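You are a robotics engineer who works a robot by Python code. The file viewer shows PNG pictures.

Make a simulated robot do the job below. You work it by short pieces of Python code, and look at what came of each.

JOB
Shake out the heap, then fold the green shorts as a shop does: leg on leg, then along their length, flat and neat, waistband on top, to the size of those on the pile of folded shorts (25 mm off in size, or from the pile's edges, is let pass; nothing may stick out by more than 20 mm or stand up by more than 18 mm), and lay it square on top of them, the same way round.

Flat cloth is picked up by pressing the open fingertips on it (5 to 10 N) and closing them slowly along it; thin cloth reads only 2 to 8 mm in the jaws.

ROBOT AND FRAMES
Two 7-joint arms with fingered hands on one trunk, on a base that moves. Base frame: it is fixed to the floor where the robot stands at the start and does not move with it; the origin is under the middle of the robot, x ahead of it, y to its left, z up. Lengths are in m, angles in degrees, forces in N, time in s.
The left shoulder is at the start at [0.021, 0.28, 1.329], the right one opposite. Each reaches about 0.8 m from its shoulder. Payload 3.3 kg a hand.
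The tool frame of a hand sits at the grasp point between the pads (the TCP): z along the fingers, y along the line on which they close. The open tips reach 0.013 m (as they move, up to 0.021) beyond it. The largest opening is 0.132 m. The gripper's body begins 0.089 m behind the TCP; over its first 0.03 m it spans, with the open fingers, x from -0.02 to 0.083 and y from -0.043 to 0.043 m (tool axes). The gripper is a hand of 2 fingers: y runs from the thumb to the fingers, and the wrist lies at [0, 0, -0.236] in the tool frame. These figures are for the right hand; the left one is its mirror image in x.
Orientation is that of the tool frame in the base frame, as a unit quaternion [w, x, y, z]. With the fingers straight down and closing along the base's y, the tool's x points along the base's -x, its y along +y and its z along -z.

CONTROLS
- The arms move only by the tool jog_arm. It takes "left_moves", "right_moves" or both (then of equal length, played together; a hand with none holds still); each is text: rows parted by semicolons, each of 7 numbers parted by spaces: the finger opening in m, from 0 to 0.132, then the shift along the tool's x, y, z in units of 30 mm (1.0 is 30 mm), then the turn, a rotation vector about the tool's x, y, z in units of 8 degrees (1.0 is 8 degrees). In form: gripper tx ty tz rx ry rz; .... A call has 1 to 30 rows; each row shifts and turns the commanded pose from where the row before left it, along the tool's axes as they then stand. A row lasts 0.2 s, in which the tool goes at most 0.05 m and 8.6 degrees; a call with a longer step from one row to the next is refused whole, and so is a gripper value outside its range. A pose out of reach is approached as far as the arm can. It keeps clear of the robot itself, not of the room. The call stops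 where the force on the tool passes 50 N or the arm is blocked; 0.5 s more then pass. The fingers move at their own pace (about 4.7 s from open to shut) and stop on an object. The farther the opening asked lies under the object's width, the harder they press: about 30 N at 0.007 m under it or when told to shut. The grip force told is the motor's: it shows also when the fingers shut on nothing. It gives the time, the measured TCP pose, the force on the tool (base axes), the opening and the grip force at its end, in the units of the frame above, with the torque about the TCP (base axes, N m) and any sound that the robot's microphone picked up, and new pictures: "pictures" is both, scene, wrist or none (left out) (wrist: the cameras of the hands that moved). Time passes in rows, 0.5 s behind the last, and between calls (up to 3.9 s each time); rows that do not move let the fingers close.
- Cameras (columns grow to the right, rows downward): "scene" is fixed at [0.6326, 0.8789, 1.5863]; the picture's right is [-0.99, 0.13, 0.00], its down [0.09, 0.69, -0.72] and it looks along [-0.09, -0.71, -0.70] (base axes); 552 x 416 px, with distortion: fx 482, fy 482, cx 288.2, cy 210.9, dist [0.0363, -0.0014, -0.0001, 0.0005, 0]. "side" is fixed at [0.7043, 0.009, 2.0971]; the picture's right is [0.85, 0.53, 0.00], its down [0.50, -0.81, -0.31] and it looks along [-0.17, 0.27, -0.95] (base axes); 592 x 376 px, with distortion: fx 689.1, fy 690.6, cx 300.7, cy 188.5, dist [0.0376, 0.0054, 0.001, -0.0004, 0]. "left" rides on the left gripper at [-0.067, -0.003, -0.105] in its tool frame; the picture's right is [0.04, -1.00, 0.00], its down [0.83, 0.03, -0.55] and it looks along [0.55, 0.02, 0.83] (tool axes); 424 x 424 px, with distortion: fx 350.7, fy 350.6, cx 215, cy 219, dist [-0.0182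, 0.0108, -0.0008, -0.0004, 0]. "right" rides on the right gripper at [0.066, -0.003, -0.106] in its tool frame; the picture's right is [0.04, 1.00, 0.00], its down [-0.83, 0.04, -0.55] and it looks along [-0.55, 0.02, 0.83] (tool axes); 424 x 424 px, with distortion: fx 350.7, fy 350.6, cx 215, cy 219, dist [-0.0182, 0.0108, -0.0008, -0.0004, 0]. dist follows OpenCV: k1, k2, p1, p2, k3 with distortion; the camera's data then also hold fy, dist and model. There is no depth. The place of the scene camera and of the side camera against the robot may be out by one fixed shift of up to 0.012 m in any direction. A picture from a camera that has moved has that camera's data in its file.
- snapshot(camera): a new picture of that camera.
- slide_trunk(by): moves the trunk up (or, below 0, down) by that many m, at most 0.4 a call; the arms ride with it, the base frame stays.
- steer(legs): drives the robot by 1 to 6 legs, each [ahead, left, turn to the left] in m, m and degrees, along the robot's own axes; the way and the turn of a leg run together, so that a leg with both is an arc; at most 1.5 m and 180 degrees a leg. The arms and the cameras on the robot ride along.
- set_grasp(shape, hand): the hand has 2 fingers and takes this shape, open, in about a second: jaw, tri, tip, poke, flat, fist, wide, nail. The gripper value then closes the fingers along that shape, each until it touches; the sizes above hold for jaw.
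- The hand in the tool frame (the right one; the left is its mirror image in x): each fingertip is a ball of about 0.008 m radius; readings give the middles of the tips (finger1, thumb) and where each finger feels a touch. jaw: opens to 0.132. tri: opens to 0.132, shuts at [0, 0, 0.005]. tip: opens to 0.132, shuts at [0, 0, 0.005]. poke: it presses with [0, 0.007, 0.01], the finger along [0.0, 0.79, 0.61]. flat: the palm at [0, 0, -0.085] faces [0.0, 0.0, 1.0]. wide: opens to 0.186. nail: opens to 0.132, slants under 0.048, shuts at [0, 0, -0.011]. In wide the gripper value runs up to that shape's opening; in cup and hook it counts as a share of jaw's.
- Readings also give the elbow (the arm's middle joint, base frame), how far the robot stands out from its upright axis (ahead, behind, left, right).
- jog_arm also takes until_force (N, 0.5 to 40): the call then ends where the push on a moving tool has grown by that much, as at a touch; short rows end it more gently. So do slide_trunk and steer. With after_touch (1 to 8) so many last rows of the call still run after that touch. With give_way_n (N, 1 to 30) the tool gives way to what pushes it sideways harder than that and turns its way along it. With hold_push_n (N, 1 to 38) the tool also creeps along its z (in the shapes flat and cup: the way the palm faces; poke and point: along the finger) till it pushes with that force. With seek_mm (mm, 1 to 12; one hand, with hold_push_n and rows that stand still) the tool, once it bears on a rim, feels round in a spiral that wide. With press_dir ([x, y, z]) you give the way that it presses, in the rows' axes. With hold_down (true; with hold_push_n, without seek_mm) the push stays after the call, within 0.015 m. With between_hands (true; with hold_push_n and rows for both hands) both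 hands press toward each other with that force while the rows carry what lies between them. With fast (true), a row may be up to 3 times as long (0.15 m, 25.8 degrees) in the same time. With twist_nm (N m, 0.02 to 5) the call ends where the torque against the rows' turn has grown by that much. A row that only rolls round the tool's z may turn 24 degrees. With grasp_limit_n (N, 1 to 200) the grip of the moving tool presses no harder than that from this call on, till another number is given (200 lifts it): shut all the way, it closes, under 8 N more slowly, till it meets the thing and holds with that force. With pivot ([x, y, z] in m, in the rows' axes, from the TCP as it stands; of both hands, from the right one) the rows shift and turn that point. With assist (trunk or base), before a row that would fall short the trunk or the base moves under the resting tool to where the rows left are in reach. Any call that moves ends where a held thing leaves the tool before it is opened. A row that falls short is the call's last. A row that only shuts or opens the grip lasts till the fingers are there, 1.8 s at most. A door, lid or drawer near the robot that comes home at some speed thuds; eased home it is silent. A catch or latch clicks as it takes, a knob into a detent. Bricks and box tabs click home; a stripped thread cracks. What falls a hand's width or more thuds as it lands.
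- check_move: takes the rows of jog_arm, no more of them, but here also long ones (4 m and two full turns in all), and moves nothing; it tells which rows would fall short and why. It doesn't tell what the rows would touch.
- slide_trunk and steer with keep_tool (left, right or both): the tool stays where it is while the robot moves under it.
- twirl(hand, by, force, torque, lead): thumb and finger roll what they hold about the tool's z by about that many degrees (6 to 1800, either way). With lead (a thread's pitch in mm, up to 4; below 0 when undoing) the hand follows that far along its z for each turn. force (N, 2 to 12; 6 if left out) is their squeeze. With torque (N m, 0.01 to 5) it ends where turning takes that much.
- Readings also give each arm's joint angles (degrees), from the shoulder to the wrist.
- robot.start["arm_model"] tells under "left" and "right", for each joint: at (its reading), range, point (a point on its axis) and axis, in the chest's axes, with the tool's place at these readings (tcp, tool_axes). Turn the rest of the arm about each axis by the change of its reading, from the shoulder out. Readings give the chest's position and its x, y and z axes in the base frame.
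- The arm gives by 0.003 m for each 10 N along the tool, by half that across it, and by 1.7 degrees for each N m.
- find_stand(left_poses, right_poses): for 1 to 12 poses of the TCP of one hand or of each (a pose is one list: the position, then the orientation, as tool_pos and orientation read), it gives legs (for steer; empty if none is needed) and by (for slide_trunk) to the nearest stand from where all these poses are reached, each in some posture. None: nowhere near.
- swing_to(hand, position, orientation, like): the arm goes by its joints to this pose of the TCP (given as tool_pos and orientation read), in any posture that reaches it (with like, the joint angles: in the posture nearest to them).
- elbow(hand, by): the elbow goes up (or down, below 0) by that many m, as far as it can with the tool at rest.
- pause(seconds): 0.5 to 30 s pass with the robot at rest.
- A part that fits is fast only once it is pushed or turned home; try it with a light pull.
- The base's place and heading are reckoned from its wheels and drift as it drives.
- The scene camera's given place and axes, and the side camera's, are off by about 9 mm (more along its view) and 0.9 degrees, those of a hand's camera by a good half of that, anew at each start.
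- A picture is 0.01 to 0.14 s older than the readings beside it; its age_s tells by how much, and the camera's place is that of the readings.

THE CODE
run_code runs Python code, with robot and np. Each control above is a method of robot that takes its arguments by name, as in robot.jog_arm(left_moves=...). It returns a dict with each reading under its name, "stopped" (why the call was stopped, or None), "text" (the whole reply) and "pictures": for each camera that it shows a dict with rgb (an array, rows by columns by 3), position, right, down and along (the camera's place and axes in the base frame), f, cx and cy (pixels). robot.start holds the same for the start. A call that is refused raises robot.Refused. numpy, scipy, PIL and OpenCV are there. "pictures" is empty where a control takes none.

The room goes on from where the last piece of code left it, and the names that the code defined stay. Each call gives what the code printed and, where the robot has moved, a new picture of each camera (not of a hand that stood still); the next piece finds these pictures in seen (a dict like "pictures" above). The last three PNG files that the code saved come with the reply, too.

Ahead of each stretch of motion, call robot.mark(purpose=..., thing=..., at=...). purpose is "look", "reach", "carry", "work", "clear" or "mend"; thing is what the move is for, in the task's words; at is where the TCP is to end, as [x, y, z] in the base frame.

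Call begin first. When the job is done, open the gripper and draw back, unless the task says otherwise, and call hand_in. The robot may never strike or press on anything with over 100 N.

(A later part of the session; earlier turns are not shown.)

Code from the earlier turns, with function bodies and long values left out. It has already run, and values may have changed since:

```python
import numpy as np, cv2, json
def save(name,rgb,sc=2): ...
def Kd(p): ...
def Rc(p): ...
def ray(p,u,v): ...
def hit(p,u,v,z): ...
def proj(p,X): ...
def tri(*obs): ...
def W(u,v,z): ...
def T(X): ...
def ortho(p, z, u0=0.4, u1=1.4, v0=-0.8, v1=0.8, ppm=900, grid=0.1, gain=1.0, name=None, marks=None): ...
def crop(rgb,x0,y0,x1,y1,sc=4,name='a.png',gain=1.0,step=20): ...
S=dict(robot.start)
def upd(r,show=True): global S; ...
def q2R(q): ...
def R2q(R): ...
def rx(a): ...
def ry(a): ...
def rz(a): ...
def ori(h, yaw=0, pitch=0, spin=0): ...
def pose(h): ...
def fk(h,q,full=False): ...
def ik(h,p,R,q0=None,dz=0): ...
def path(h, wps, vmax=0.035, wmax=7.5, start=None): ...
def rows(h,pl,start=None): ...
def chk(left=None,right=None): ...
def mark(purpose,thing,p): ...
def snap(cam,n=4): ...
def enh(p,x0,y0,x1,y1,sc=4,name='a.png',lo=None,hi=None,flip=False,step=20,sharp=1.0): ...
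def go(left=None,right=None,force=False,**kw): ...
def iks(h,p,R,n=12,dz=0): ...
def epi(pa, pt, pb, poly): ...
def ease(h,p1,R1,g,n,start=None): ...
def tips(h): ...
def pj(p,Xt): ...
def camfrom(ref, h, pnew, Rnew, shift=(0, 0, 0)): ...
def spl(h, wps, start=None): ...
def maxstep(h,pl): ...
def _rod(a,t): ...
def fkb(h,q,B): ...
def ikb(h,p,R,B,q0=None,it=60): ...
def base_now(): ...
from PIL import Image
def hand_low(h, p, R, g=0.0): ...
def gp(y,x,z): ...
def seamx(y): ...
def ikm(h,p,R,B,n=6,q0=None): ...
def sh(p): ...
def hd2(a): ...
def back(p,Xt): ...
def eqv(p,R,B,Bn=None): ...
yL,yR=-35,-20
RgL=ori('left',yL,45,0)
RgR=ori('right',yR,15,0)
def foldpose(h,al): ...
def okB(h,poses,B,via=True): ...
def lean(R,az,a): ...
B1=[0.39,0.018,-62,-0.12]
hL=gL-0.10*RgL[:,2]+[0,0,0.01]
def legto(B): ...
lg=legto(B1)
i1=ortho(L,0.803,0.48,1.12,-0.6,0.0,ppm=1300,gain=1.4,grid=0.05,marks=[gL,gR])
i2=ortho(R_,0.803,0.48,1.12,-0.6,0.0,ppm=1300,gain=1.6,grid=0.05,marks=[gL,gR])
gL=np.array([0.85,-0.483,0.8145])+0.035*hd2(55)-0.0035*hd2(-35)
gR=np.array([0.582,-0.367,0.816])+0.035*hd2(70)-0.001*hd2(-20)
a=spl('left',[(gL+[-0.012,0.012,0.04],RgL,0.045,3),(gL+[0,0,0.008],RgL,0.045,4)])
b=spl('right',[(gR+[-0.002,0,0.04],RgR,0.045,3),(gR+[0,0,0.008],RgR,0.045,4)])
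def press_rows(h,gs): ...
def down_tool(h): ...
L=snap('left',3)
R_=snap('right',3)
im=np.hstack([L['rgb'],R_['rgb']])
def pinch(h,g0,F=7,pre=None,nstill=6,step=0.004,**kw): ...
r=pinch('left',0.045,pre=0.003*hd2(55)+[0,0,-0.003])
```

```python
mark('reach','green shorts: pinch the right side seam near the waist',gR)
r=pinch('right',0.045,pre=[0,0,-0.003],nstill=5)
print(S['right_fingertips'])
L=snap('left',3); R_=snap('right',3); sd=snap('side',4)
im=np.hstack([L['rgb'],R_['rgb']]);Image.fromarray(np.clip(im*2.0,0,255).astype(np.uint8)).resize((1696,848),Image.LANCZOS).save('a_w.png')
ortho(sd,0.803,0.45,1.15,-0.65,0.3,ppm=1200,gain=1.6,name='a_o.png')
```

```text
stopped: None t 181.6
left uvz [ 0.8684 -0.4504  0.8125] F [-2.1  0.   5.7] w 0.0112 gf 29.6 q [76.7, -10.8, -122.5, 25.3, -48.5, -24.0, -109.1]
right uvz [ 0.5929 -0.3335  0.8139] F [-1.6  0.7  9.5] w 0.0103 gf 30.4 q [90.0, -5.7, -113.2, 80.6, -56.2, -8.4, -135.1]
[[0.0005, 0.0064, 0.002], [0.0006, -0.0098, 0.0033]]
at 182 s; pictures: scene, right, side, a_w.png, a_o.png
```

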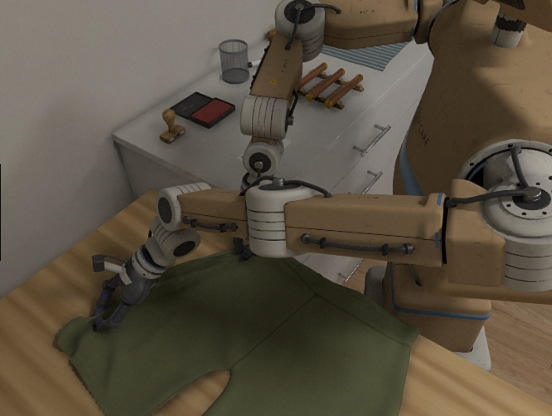

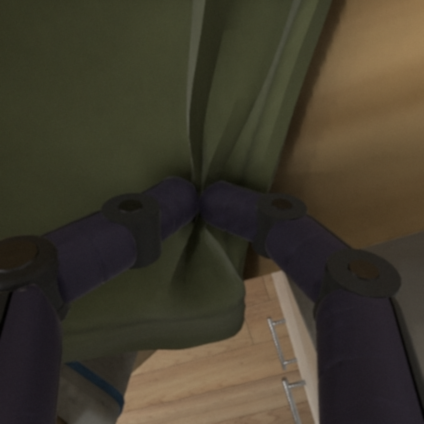

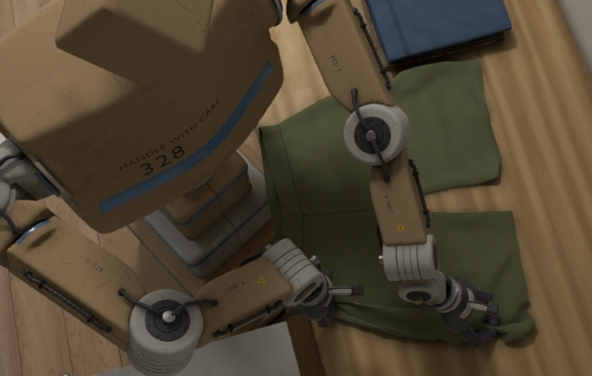

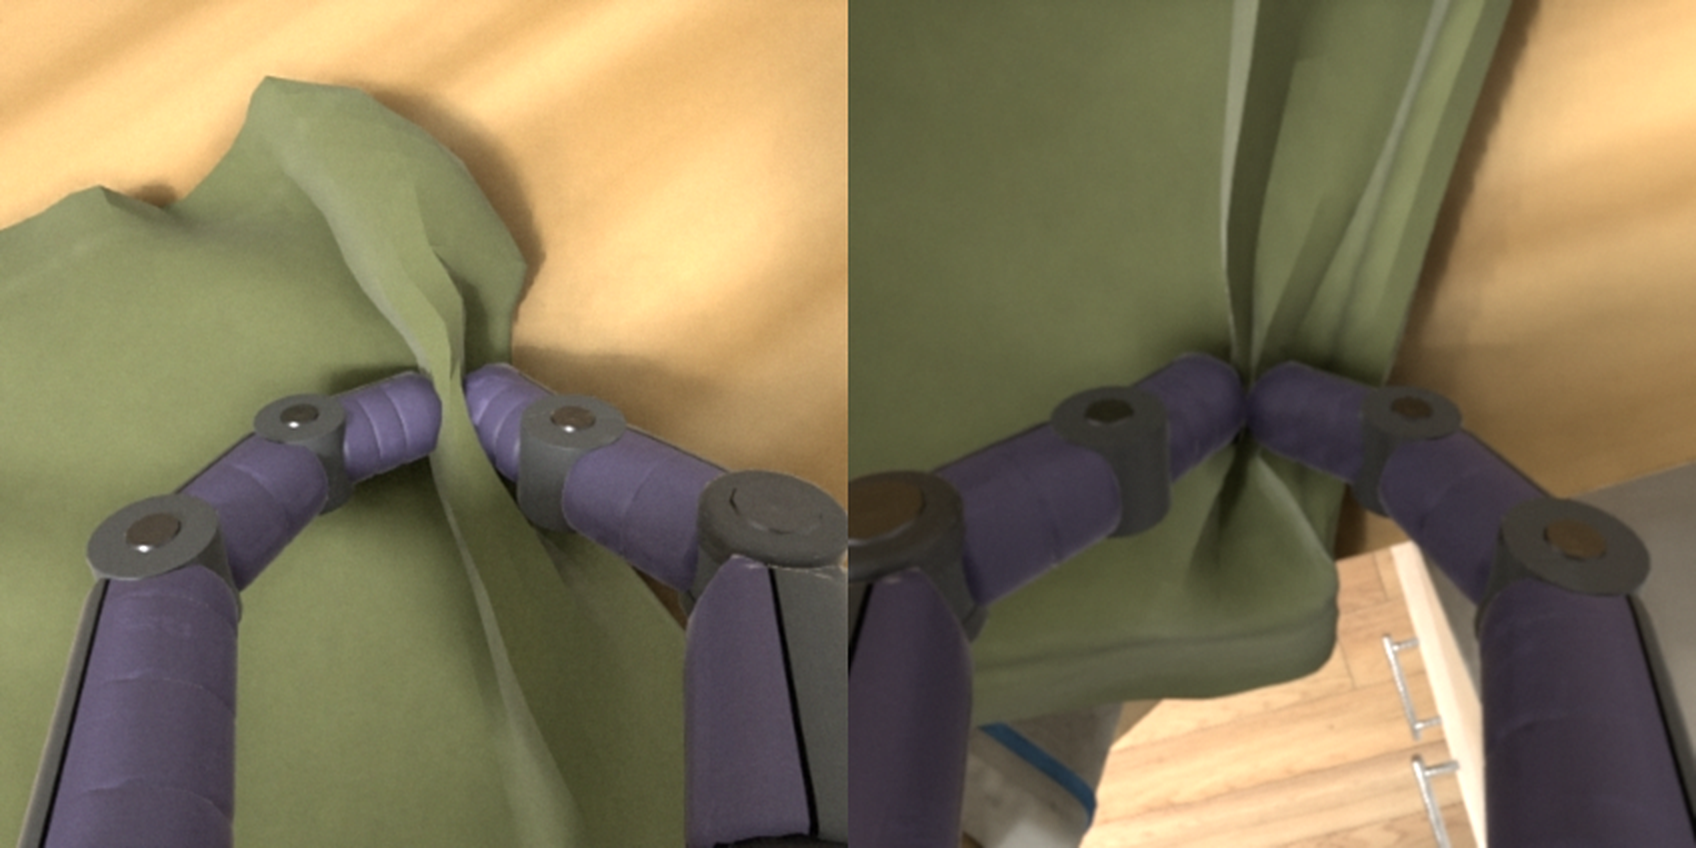

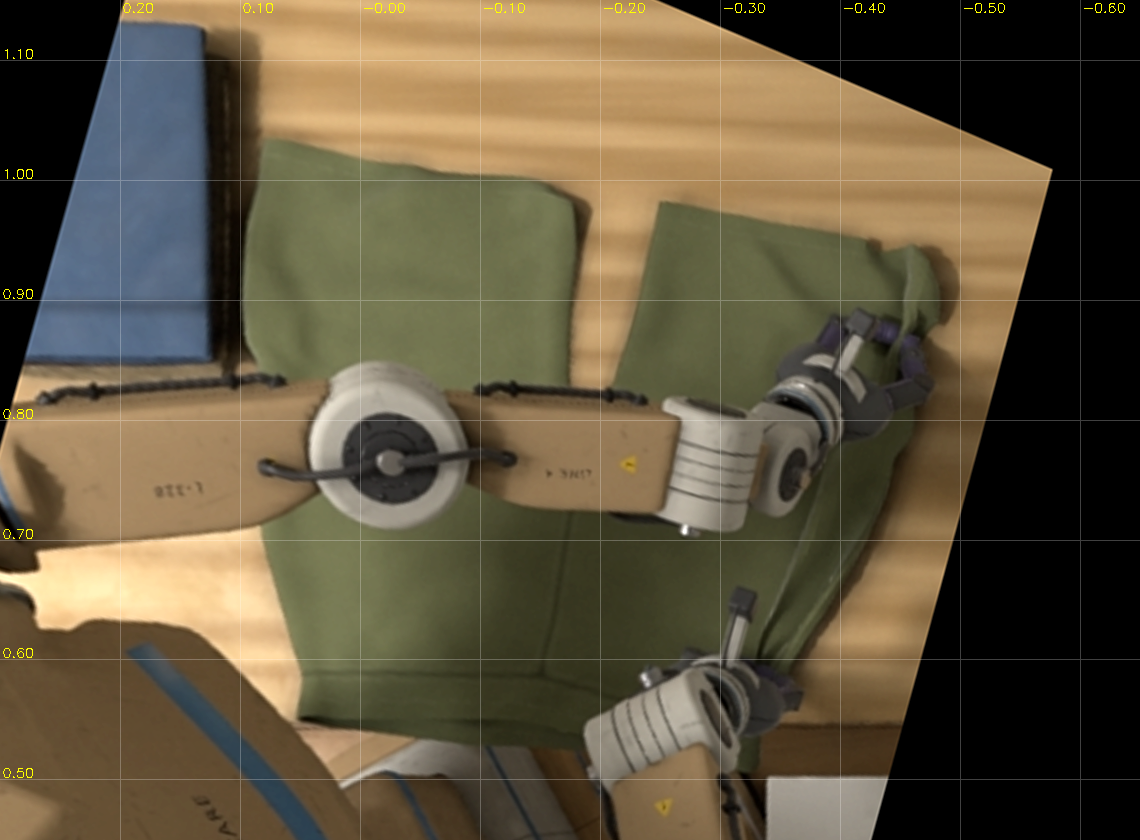

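```python
gL=pose('left')[0].copy();gR=pose('right')[0].copy();print(sh(gL),sh(gR))
def foldpose(h,al):
    g=gL if h=='left' else gR;y,x=sh(g);r=-x-(0.022 if h=='left' else 0.015);t=al/180;c=np.cos(np.radians(al))
    k=0.92 if h=='left' else 0.82
    xx=(x*(1+c)+(r-0.015)*(1-c))/2
    p=gp(y,xx,g[2]+0.012*t+k*r*np.sin(np.radians(al)))
    if h=='left': R=ori('left',yL+(5-yL)*max(0,(t-0.4)/0.6),45,0)
    else: R=lean(ori('right',yR+(-5-yR)*t,15-5*t,0),80,15*min(1,al/90))
    return p,R
def arc(h,als): return [foldpose(h,a)+(0.0,) for a in als]
als=[2,5,10,16,23,30,36,40]
mark('work','green shorts: fold leg on leg',foldpose('left',180)[0])
r=go(arc('left',als),arc('right',als))
L=snap('left',3); R_=snap('right',3); sd=snap('side',4); sc=snap('scene',4)
im=np.hstack([L['rgb'],R_['rgb']]);Image.fromarray(np.clip(im*2.0,0,255).astype(np.uint8)).resize((1696,848),Image.LANCZOS).save('a_w.png')
enh(sd,250,170,580,376,sc=4,name='a_e.png',lo=10,hi=130)
```

```text
[ 0.37895037 -0.2553887 ] [ 0.08883932 -0.18204628]
stopped: None t 184.4
left uvz [ 0.8776 -0.3956  0.9508] F [-1.9  1.4  0.5] w 0.0083 gf 13.7 q [100.0, 9.3, -111.6, 75.0, -74.9, -31.4, -87.0]
right uvz [ 0.5992 -0.2952  0.902 ] F [ 0.5 -0.5 -0.4] w 0.0103 gf 29.9 q [99.5, -3.6, -103.1, 88.0, -63.0, 3.2, -130.8]
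at 186 s; pictures: scene, right, left, side, a_w.png, a_e.png
```

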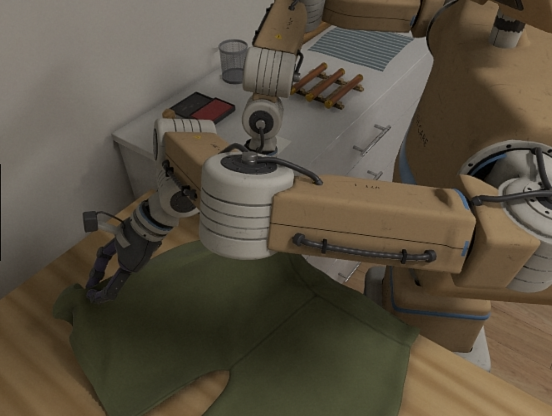

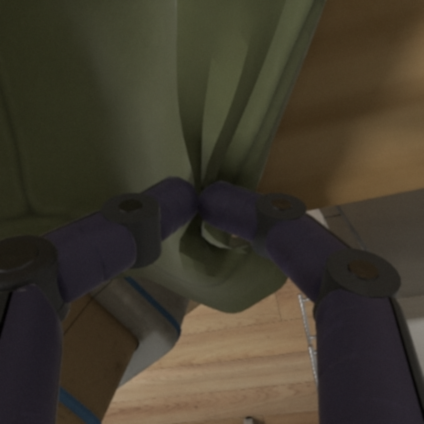

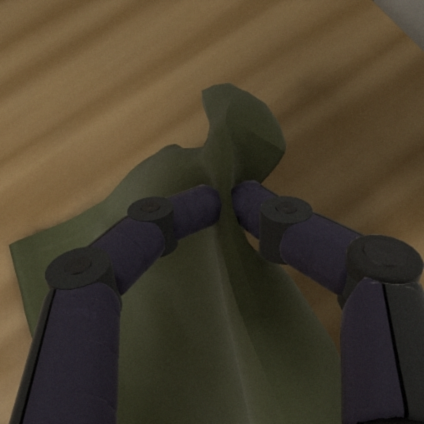

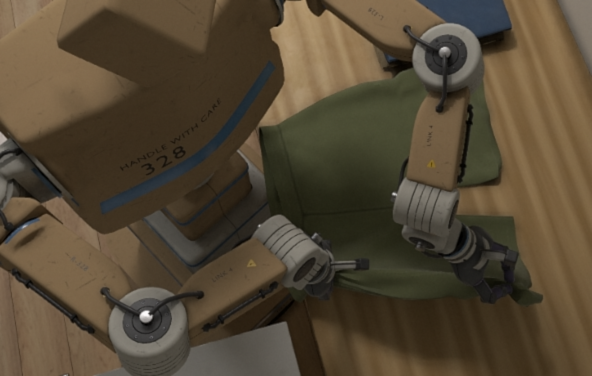

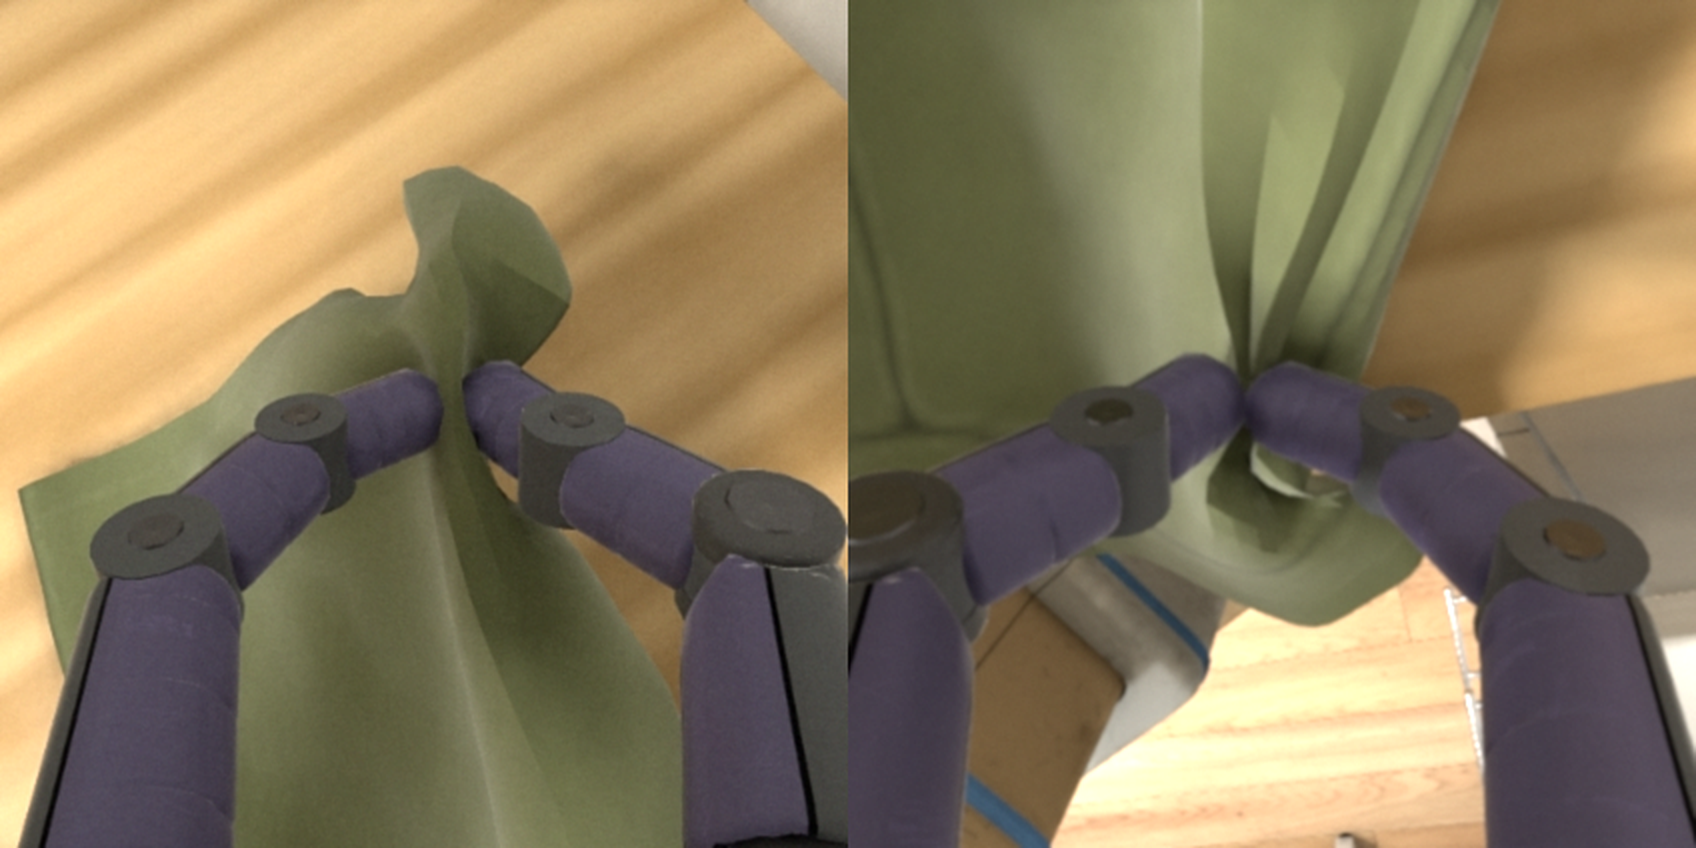

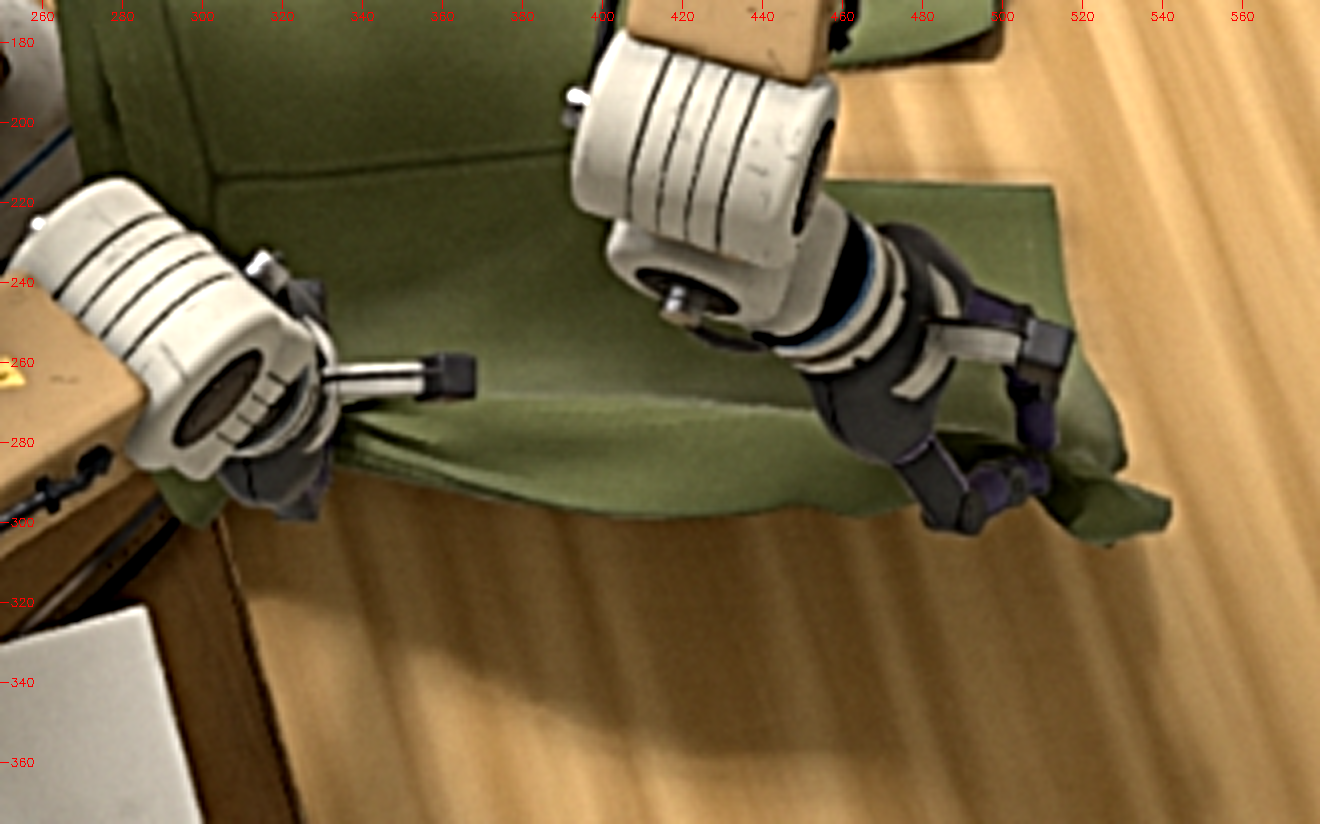

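```python
als=[44,51,59,67,75,83,90,96,100]
mark('work','green shorts: fold leg on leg',foldpose('left',180)[0])
r=go(arc('left',als),arc('right',als))
L=snap('left',3); R_=snap('right',3); sd=snap('side',4); sc=snap('scene',4)
im=np.hstack([L['rgb'],R_['rgb']]);Image.fromarray(np.clip(im*2.0,0,255).astype(np.uint8)).resize((1696,848),Image.LANCZOS).save('a_w.png')
enh(sd,250,100,580,306,sc=4,name='a_e.png',lo=10,hi=130)
enh(sc,60,200,430,416,sc=3,name='a_e2.png',lo=10,hi=130)
```

```text
stopped: None t 188.5
left uvz [ 0.9113 -0.1747  1.031 ] F [-1.5  0.6  0.8] w 0.0067 gf 13.4 q [136.6, 22.3, -136.9, 137.8, -78.2, -18.7, -38.4]
right uvz [ 0.624  -0.1407  0.9544] F [ 0.3 -0.4 -0.2] w 0.0103 gf 30.1 q [102.4, -16.5, -92.2, 92.2, -65.4, 6.9, -116.1]
at 189 s; pictures: scene, right, left, side, a_w.png, a_e.png, a_e2.png
```

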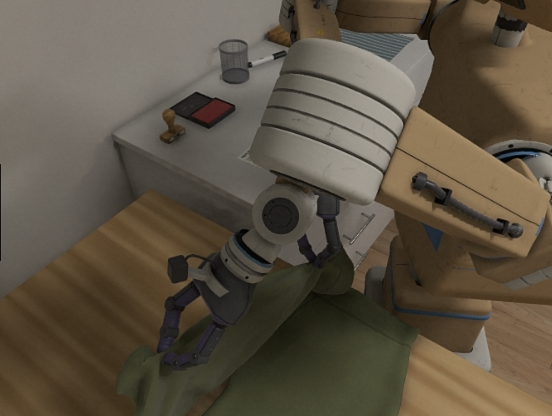

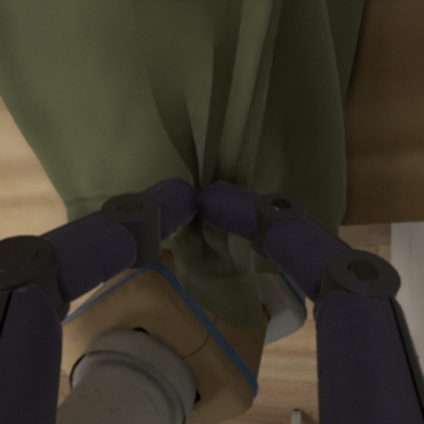

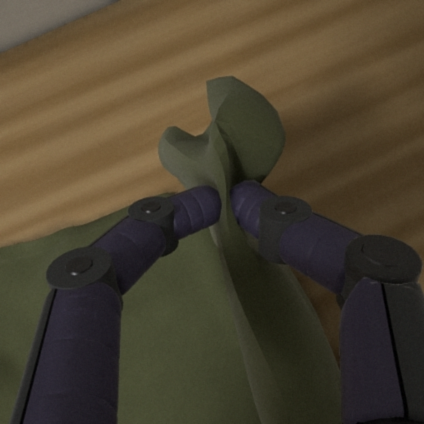

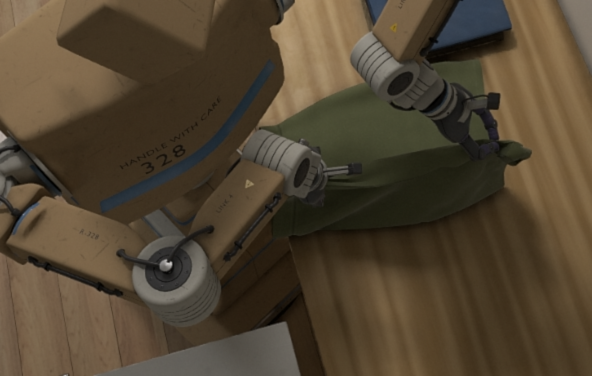

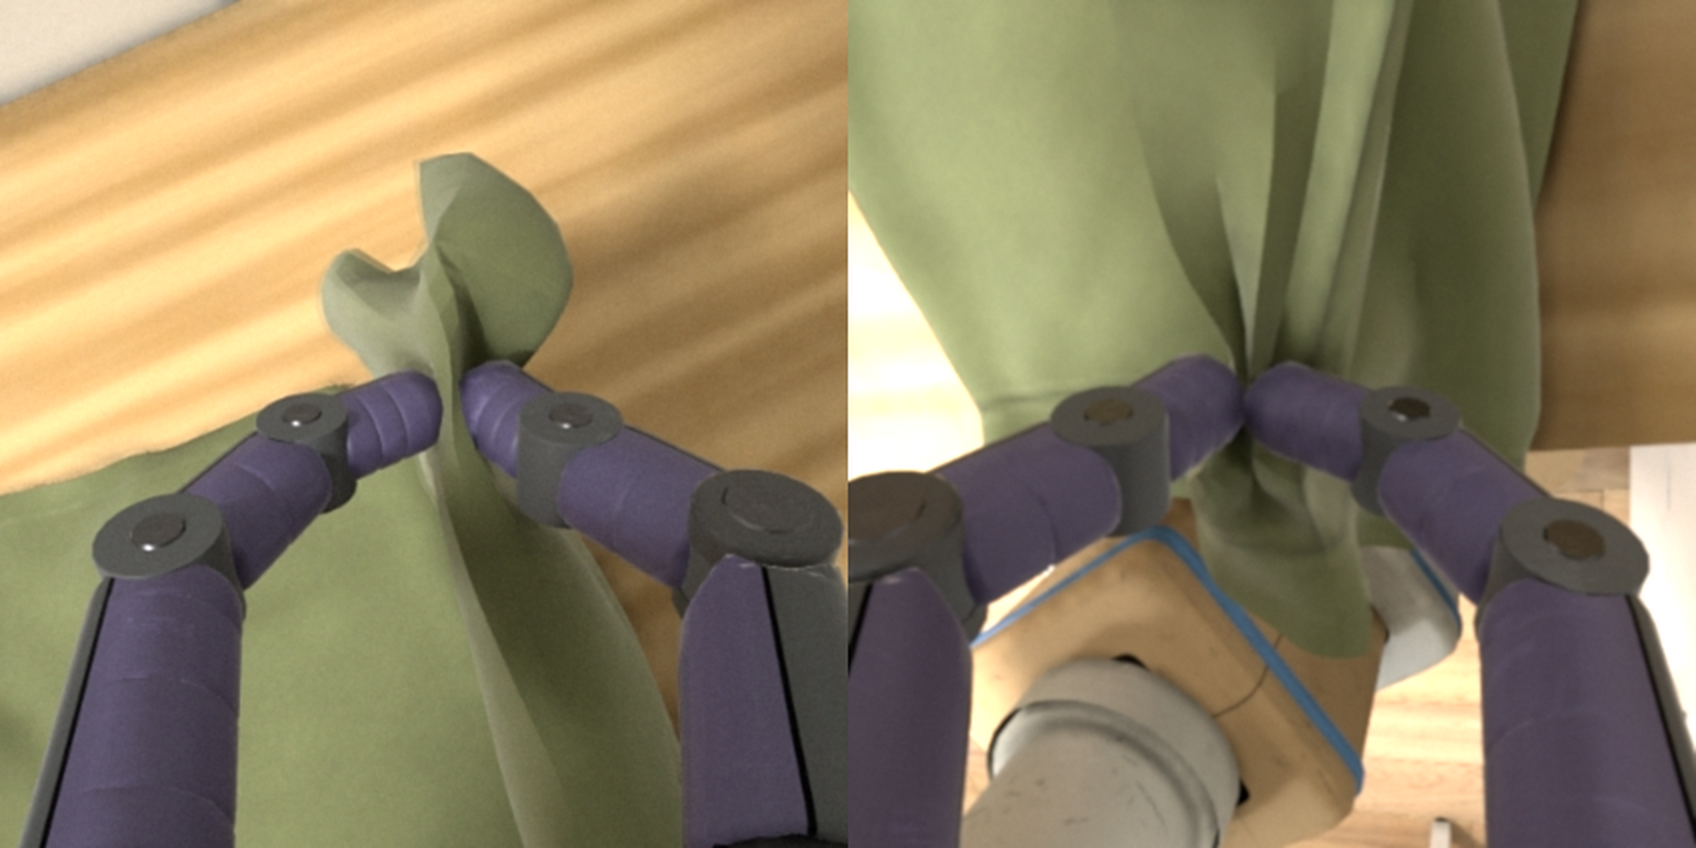

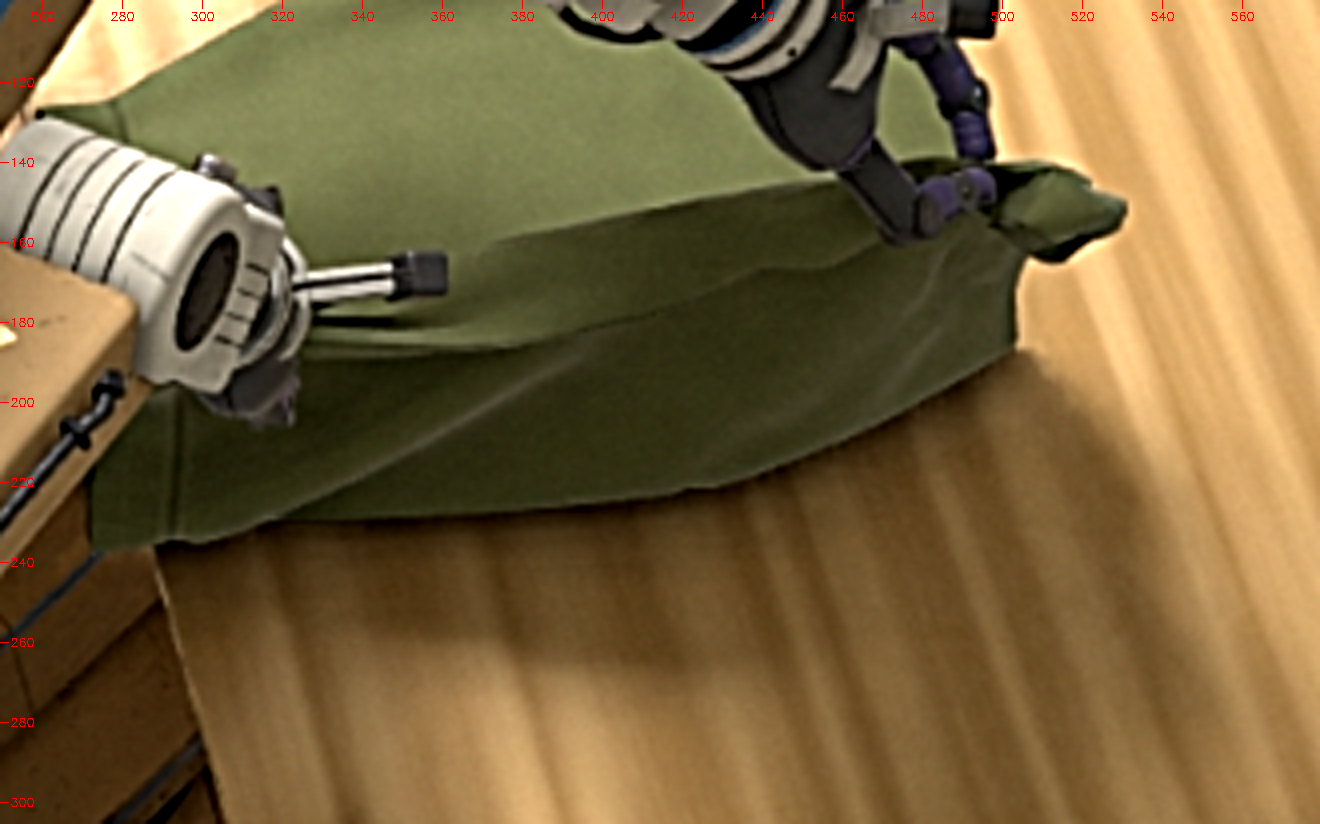

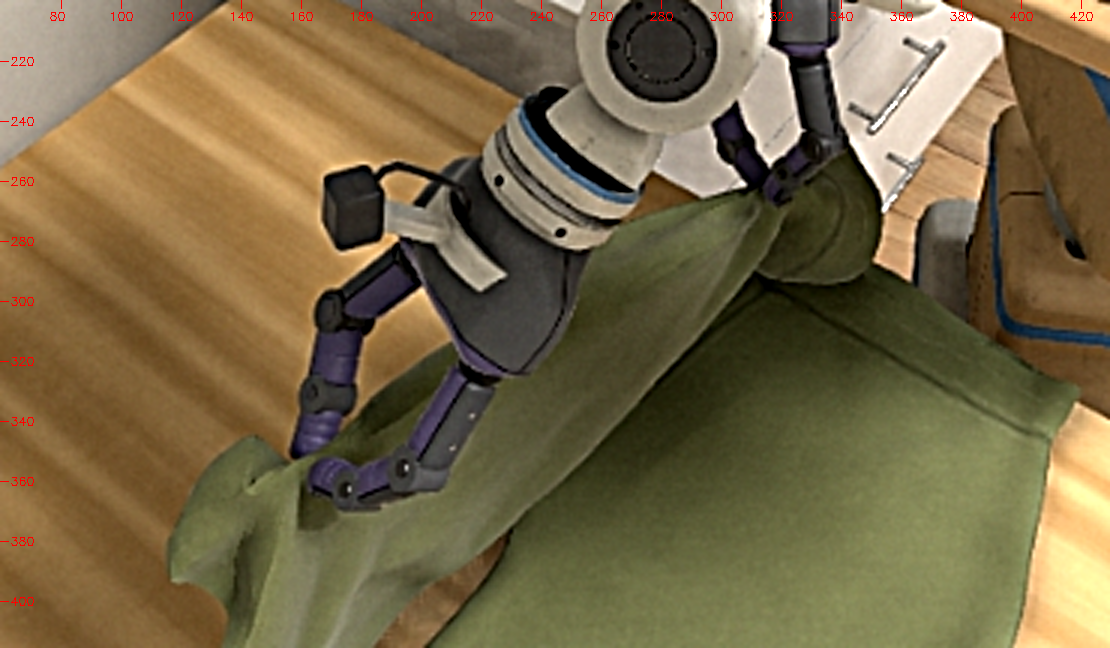

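```python
B2=[0.375,0.04,-27,-0.12]
for Bx in (B2,[0.375,0.04,-23,-0.12]):
    print(okB('left',[foldpose('left',a) for a in (100,120,150,180)],Bx),okB('right',[foldpose('right',a) for a in (100,120,150,180)],Bx))
```

```text
ok ok
1, 2, 3|the arm would meet the other|0.164 ok
at 189 s; pictures: scene, side
```

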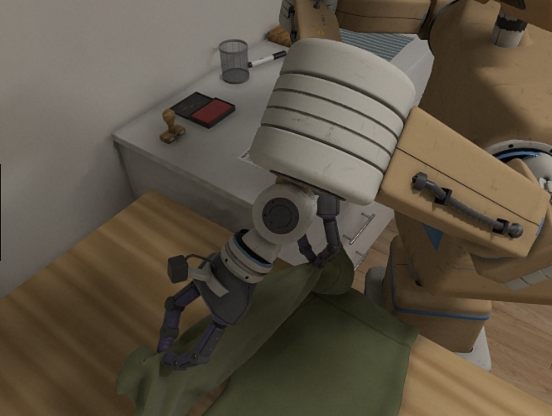

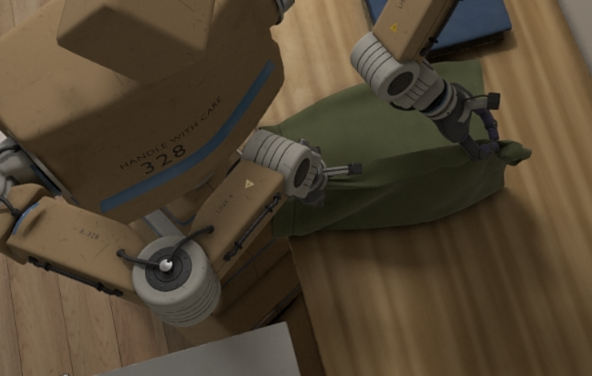

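```python
mark('work','green shorts: fold leg on leg (base turns under the hands)',pose('left')[0])
lg=legto(B2);print(lg)
r=robot.steer(legs=[lg],keep_tool='both');upd(r);print(base_now(),r['stopped'])
sd=snap('side',4)
enh(sd,250,40,580,306,sc=3,name='a_e.png',lo=10,hi=130)
```

```text
[-0.0302, 0.0043, 34.2]
stopped: None t 194.2
left uvz [ 0.9095 -0.1768  1.03  ] F [-2.5 -0.1  0.6] w 0.0067 gf 13.6 q [120.5, -9.5, -124.5, 79.6, -57.7, -10.1, -87.0]
right uvz [ 0.6229 -0.1421  0.9543] F [ 0.3 -0.2 -0.3] w 0.0105 gf 30.4 q [100.9, 15.8, -90.6, 126.2, -72.7, -4.9, -82.7]
[np.float64(0.37099744779305865), np.float64(0.039590323704621073), -27.199999999999996, -0.11940000000000017] None
at 195 s; pictures: scene, side, a_e.png
```

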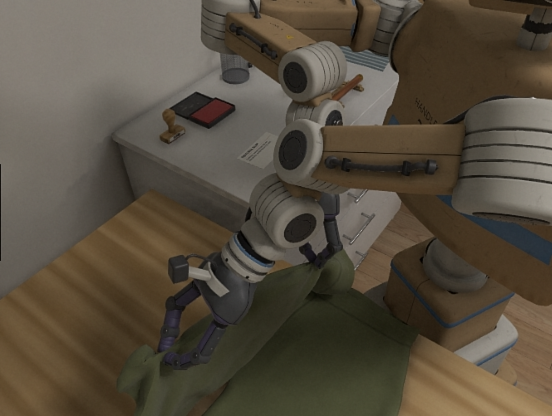

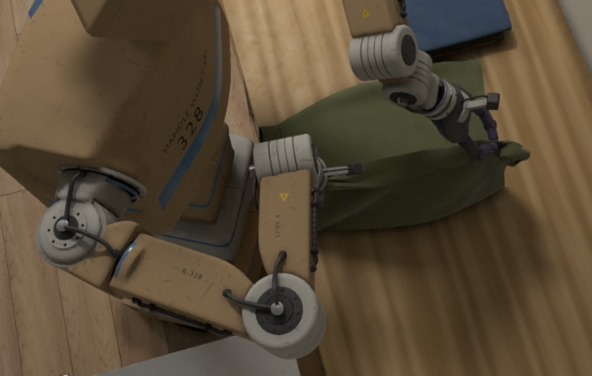

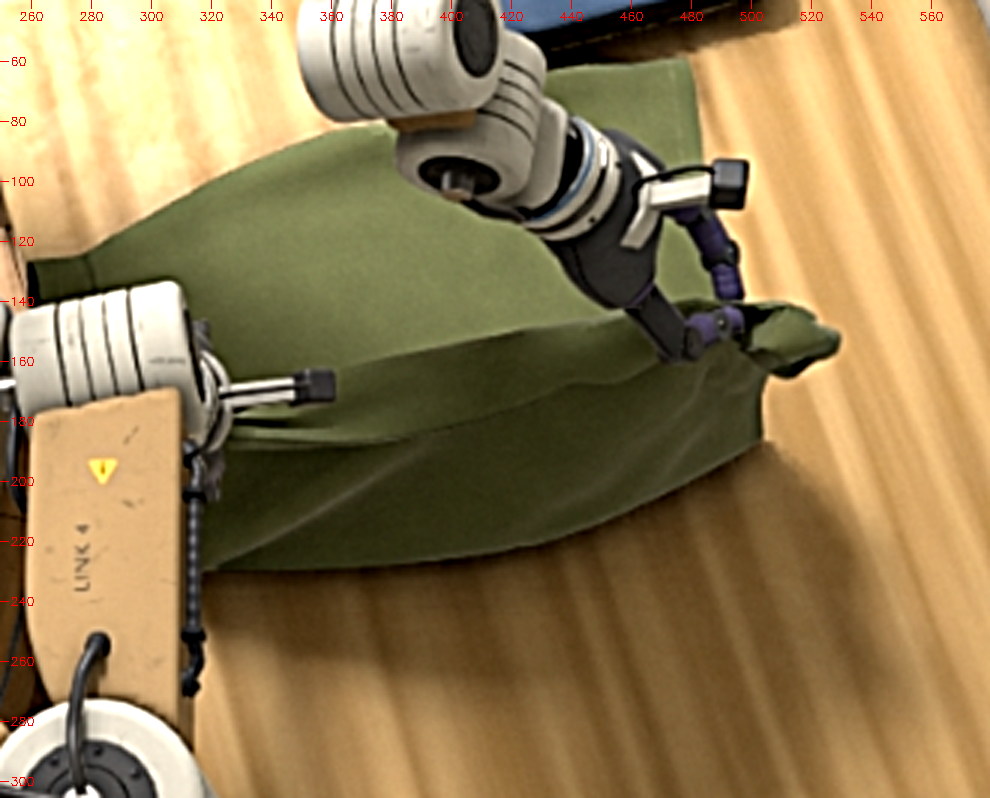

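```python
_fp=foldpose
def foldpose2(h,al):
    p,R=_fp(h,al);s_=max(0,(al-100)/80)
    if h=='left': R=lean(ori('left',yL+(5-yL)*max(0,(al/180-0.4)/0.6),45-15*s_,0),-92,38*s_)
    else: R=lean(R,80,-6*s_)
    return p,R
als=[104,110,118,126,134,142,149,155,160]
a=[foldpose2('left',x)+(0.0,) for x in als];b=[foldpose2('right',x)+(0.0,) for x in als]
print(chk(a+[foldpose2('left',180)+(0.0,)],b+[foldpose2('right',180)+(0.0,)])['text'][:300])
mark('work','green shorts: fold leg on leg',foldpose('left',180)[0])
r=go(a,b)
L=snap('left',3); R_=snap('right',3); sd=snap('side',4); sc=snap('scene',4)
im=np.hstack([L['rgb'],R_['rgb']]);Image.fromarray(np.clip(im*2.0,0,255).astype(np.uint8)).resize((1696,848),Image.LANCZOS).save('a_w.png')
ortho(sd,0.805,0.45,1.15,-0.45,0.3,ppm=1300,gain=1.7,name='a_o.png',grid=0.05)
enh(sc,130,230,460,416,sc=4,name='a_e2.png',lo=10,hi=130)
```

```text
right hand would fall short: row 10 (row 10: the arm would meet the robot's body; short by 0.023 m and 1.0 degrees; no clear posture reaches the last pose from here; it does with the base 0.071 m ahead and 0.071 to the left; it does with the tool turned by [11.0, 10.0, 3.0] degrees about the base axes; with assist the robot looks for a place from which the rows are in reach)
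left fingertips at the last pose, as now bent (base frame): [[0.623, 0.708, 0.818], [0.634, 0.7, 0.828]]
right fingertips at the last pose, as now bent (base frame): [[0.443, 0.468, 0.824], [0.432, 0.48, 0.824]]
right hand would fall short: row 10 (row 10: the arm would meet the robot's body; short by 0.023 m and 1.0 degrees; no clear posture reaches the last pose from here; it does with the base 0.071 m ahead and 0.071 to the left; it does with the tool turned by [11.0, 10.0, 3.0] degrees about the base ax
stopped: None t 197.3
left uvz [0.9394 0.0055 0.8967] F [-2.5 -0.7  0.9] w 0.0053 gf 13.6 q [100.2, 38.3, -123.5, 111.0, -34.8, -39.2, -86.8]
right uvz [ 0.6433 -0.0122  0.8709] F [ 0.8 -0.4 -0.5] w 0.0105 gf 30.2 q [93.9, -15.5, -102.0, 101.2, -68.0, -12.4, -84.3]
at 197 s; pictures: scene, right, left, side, a_w.png, a_o.png, a_e2.png
```

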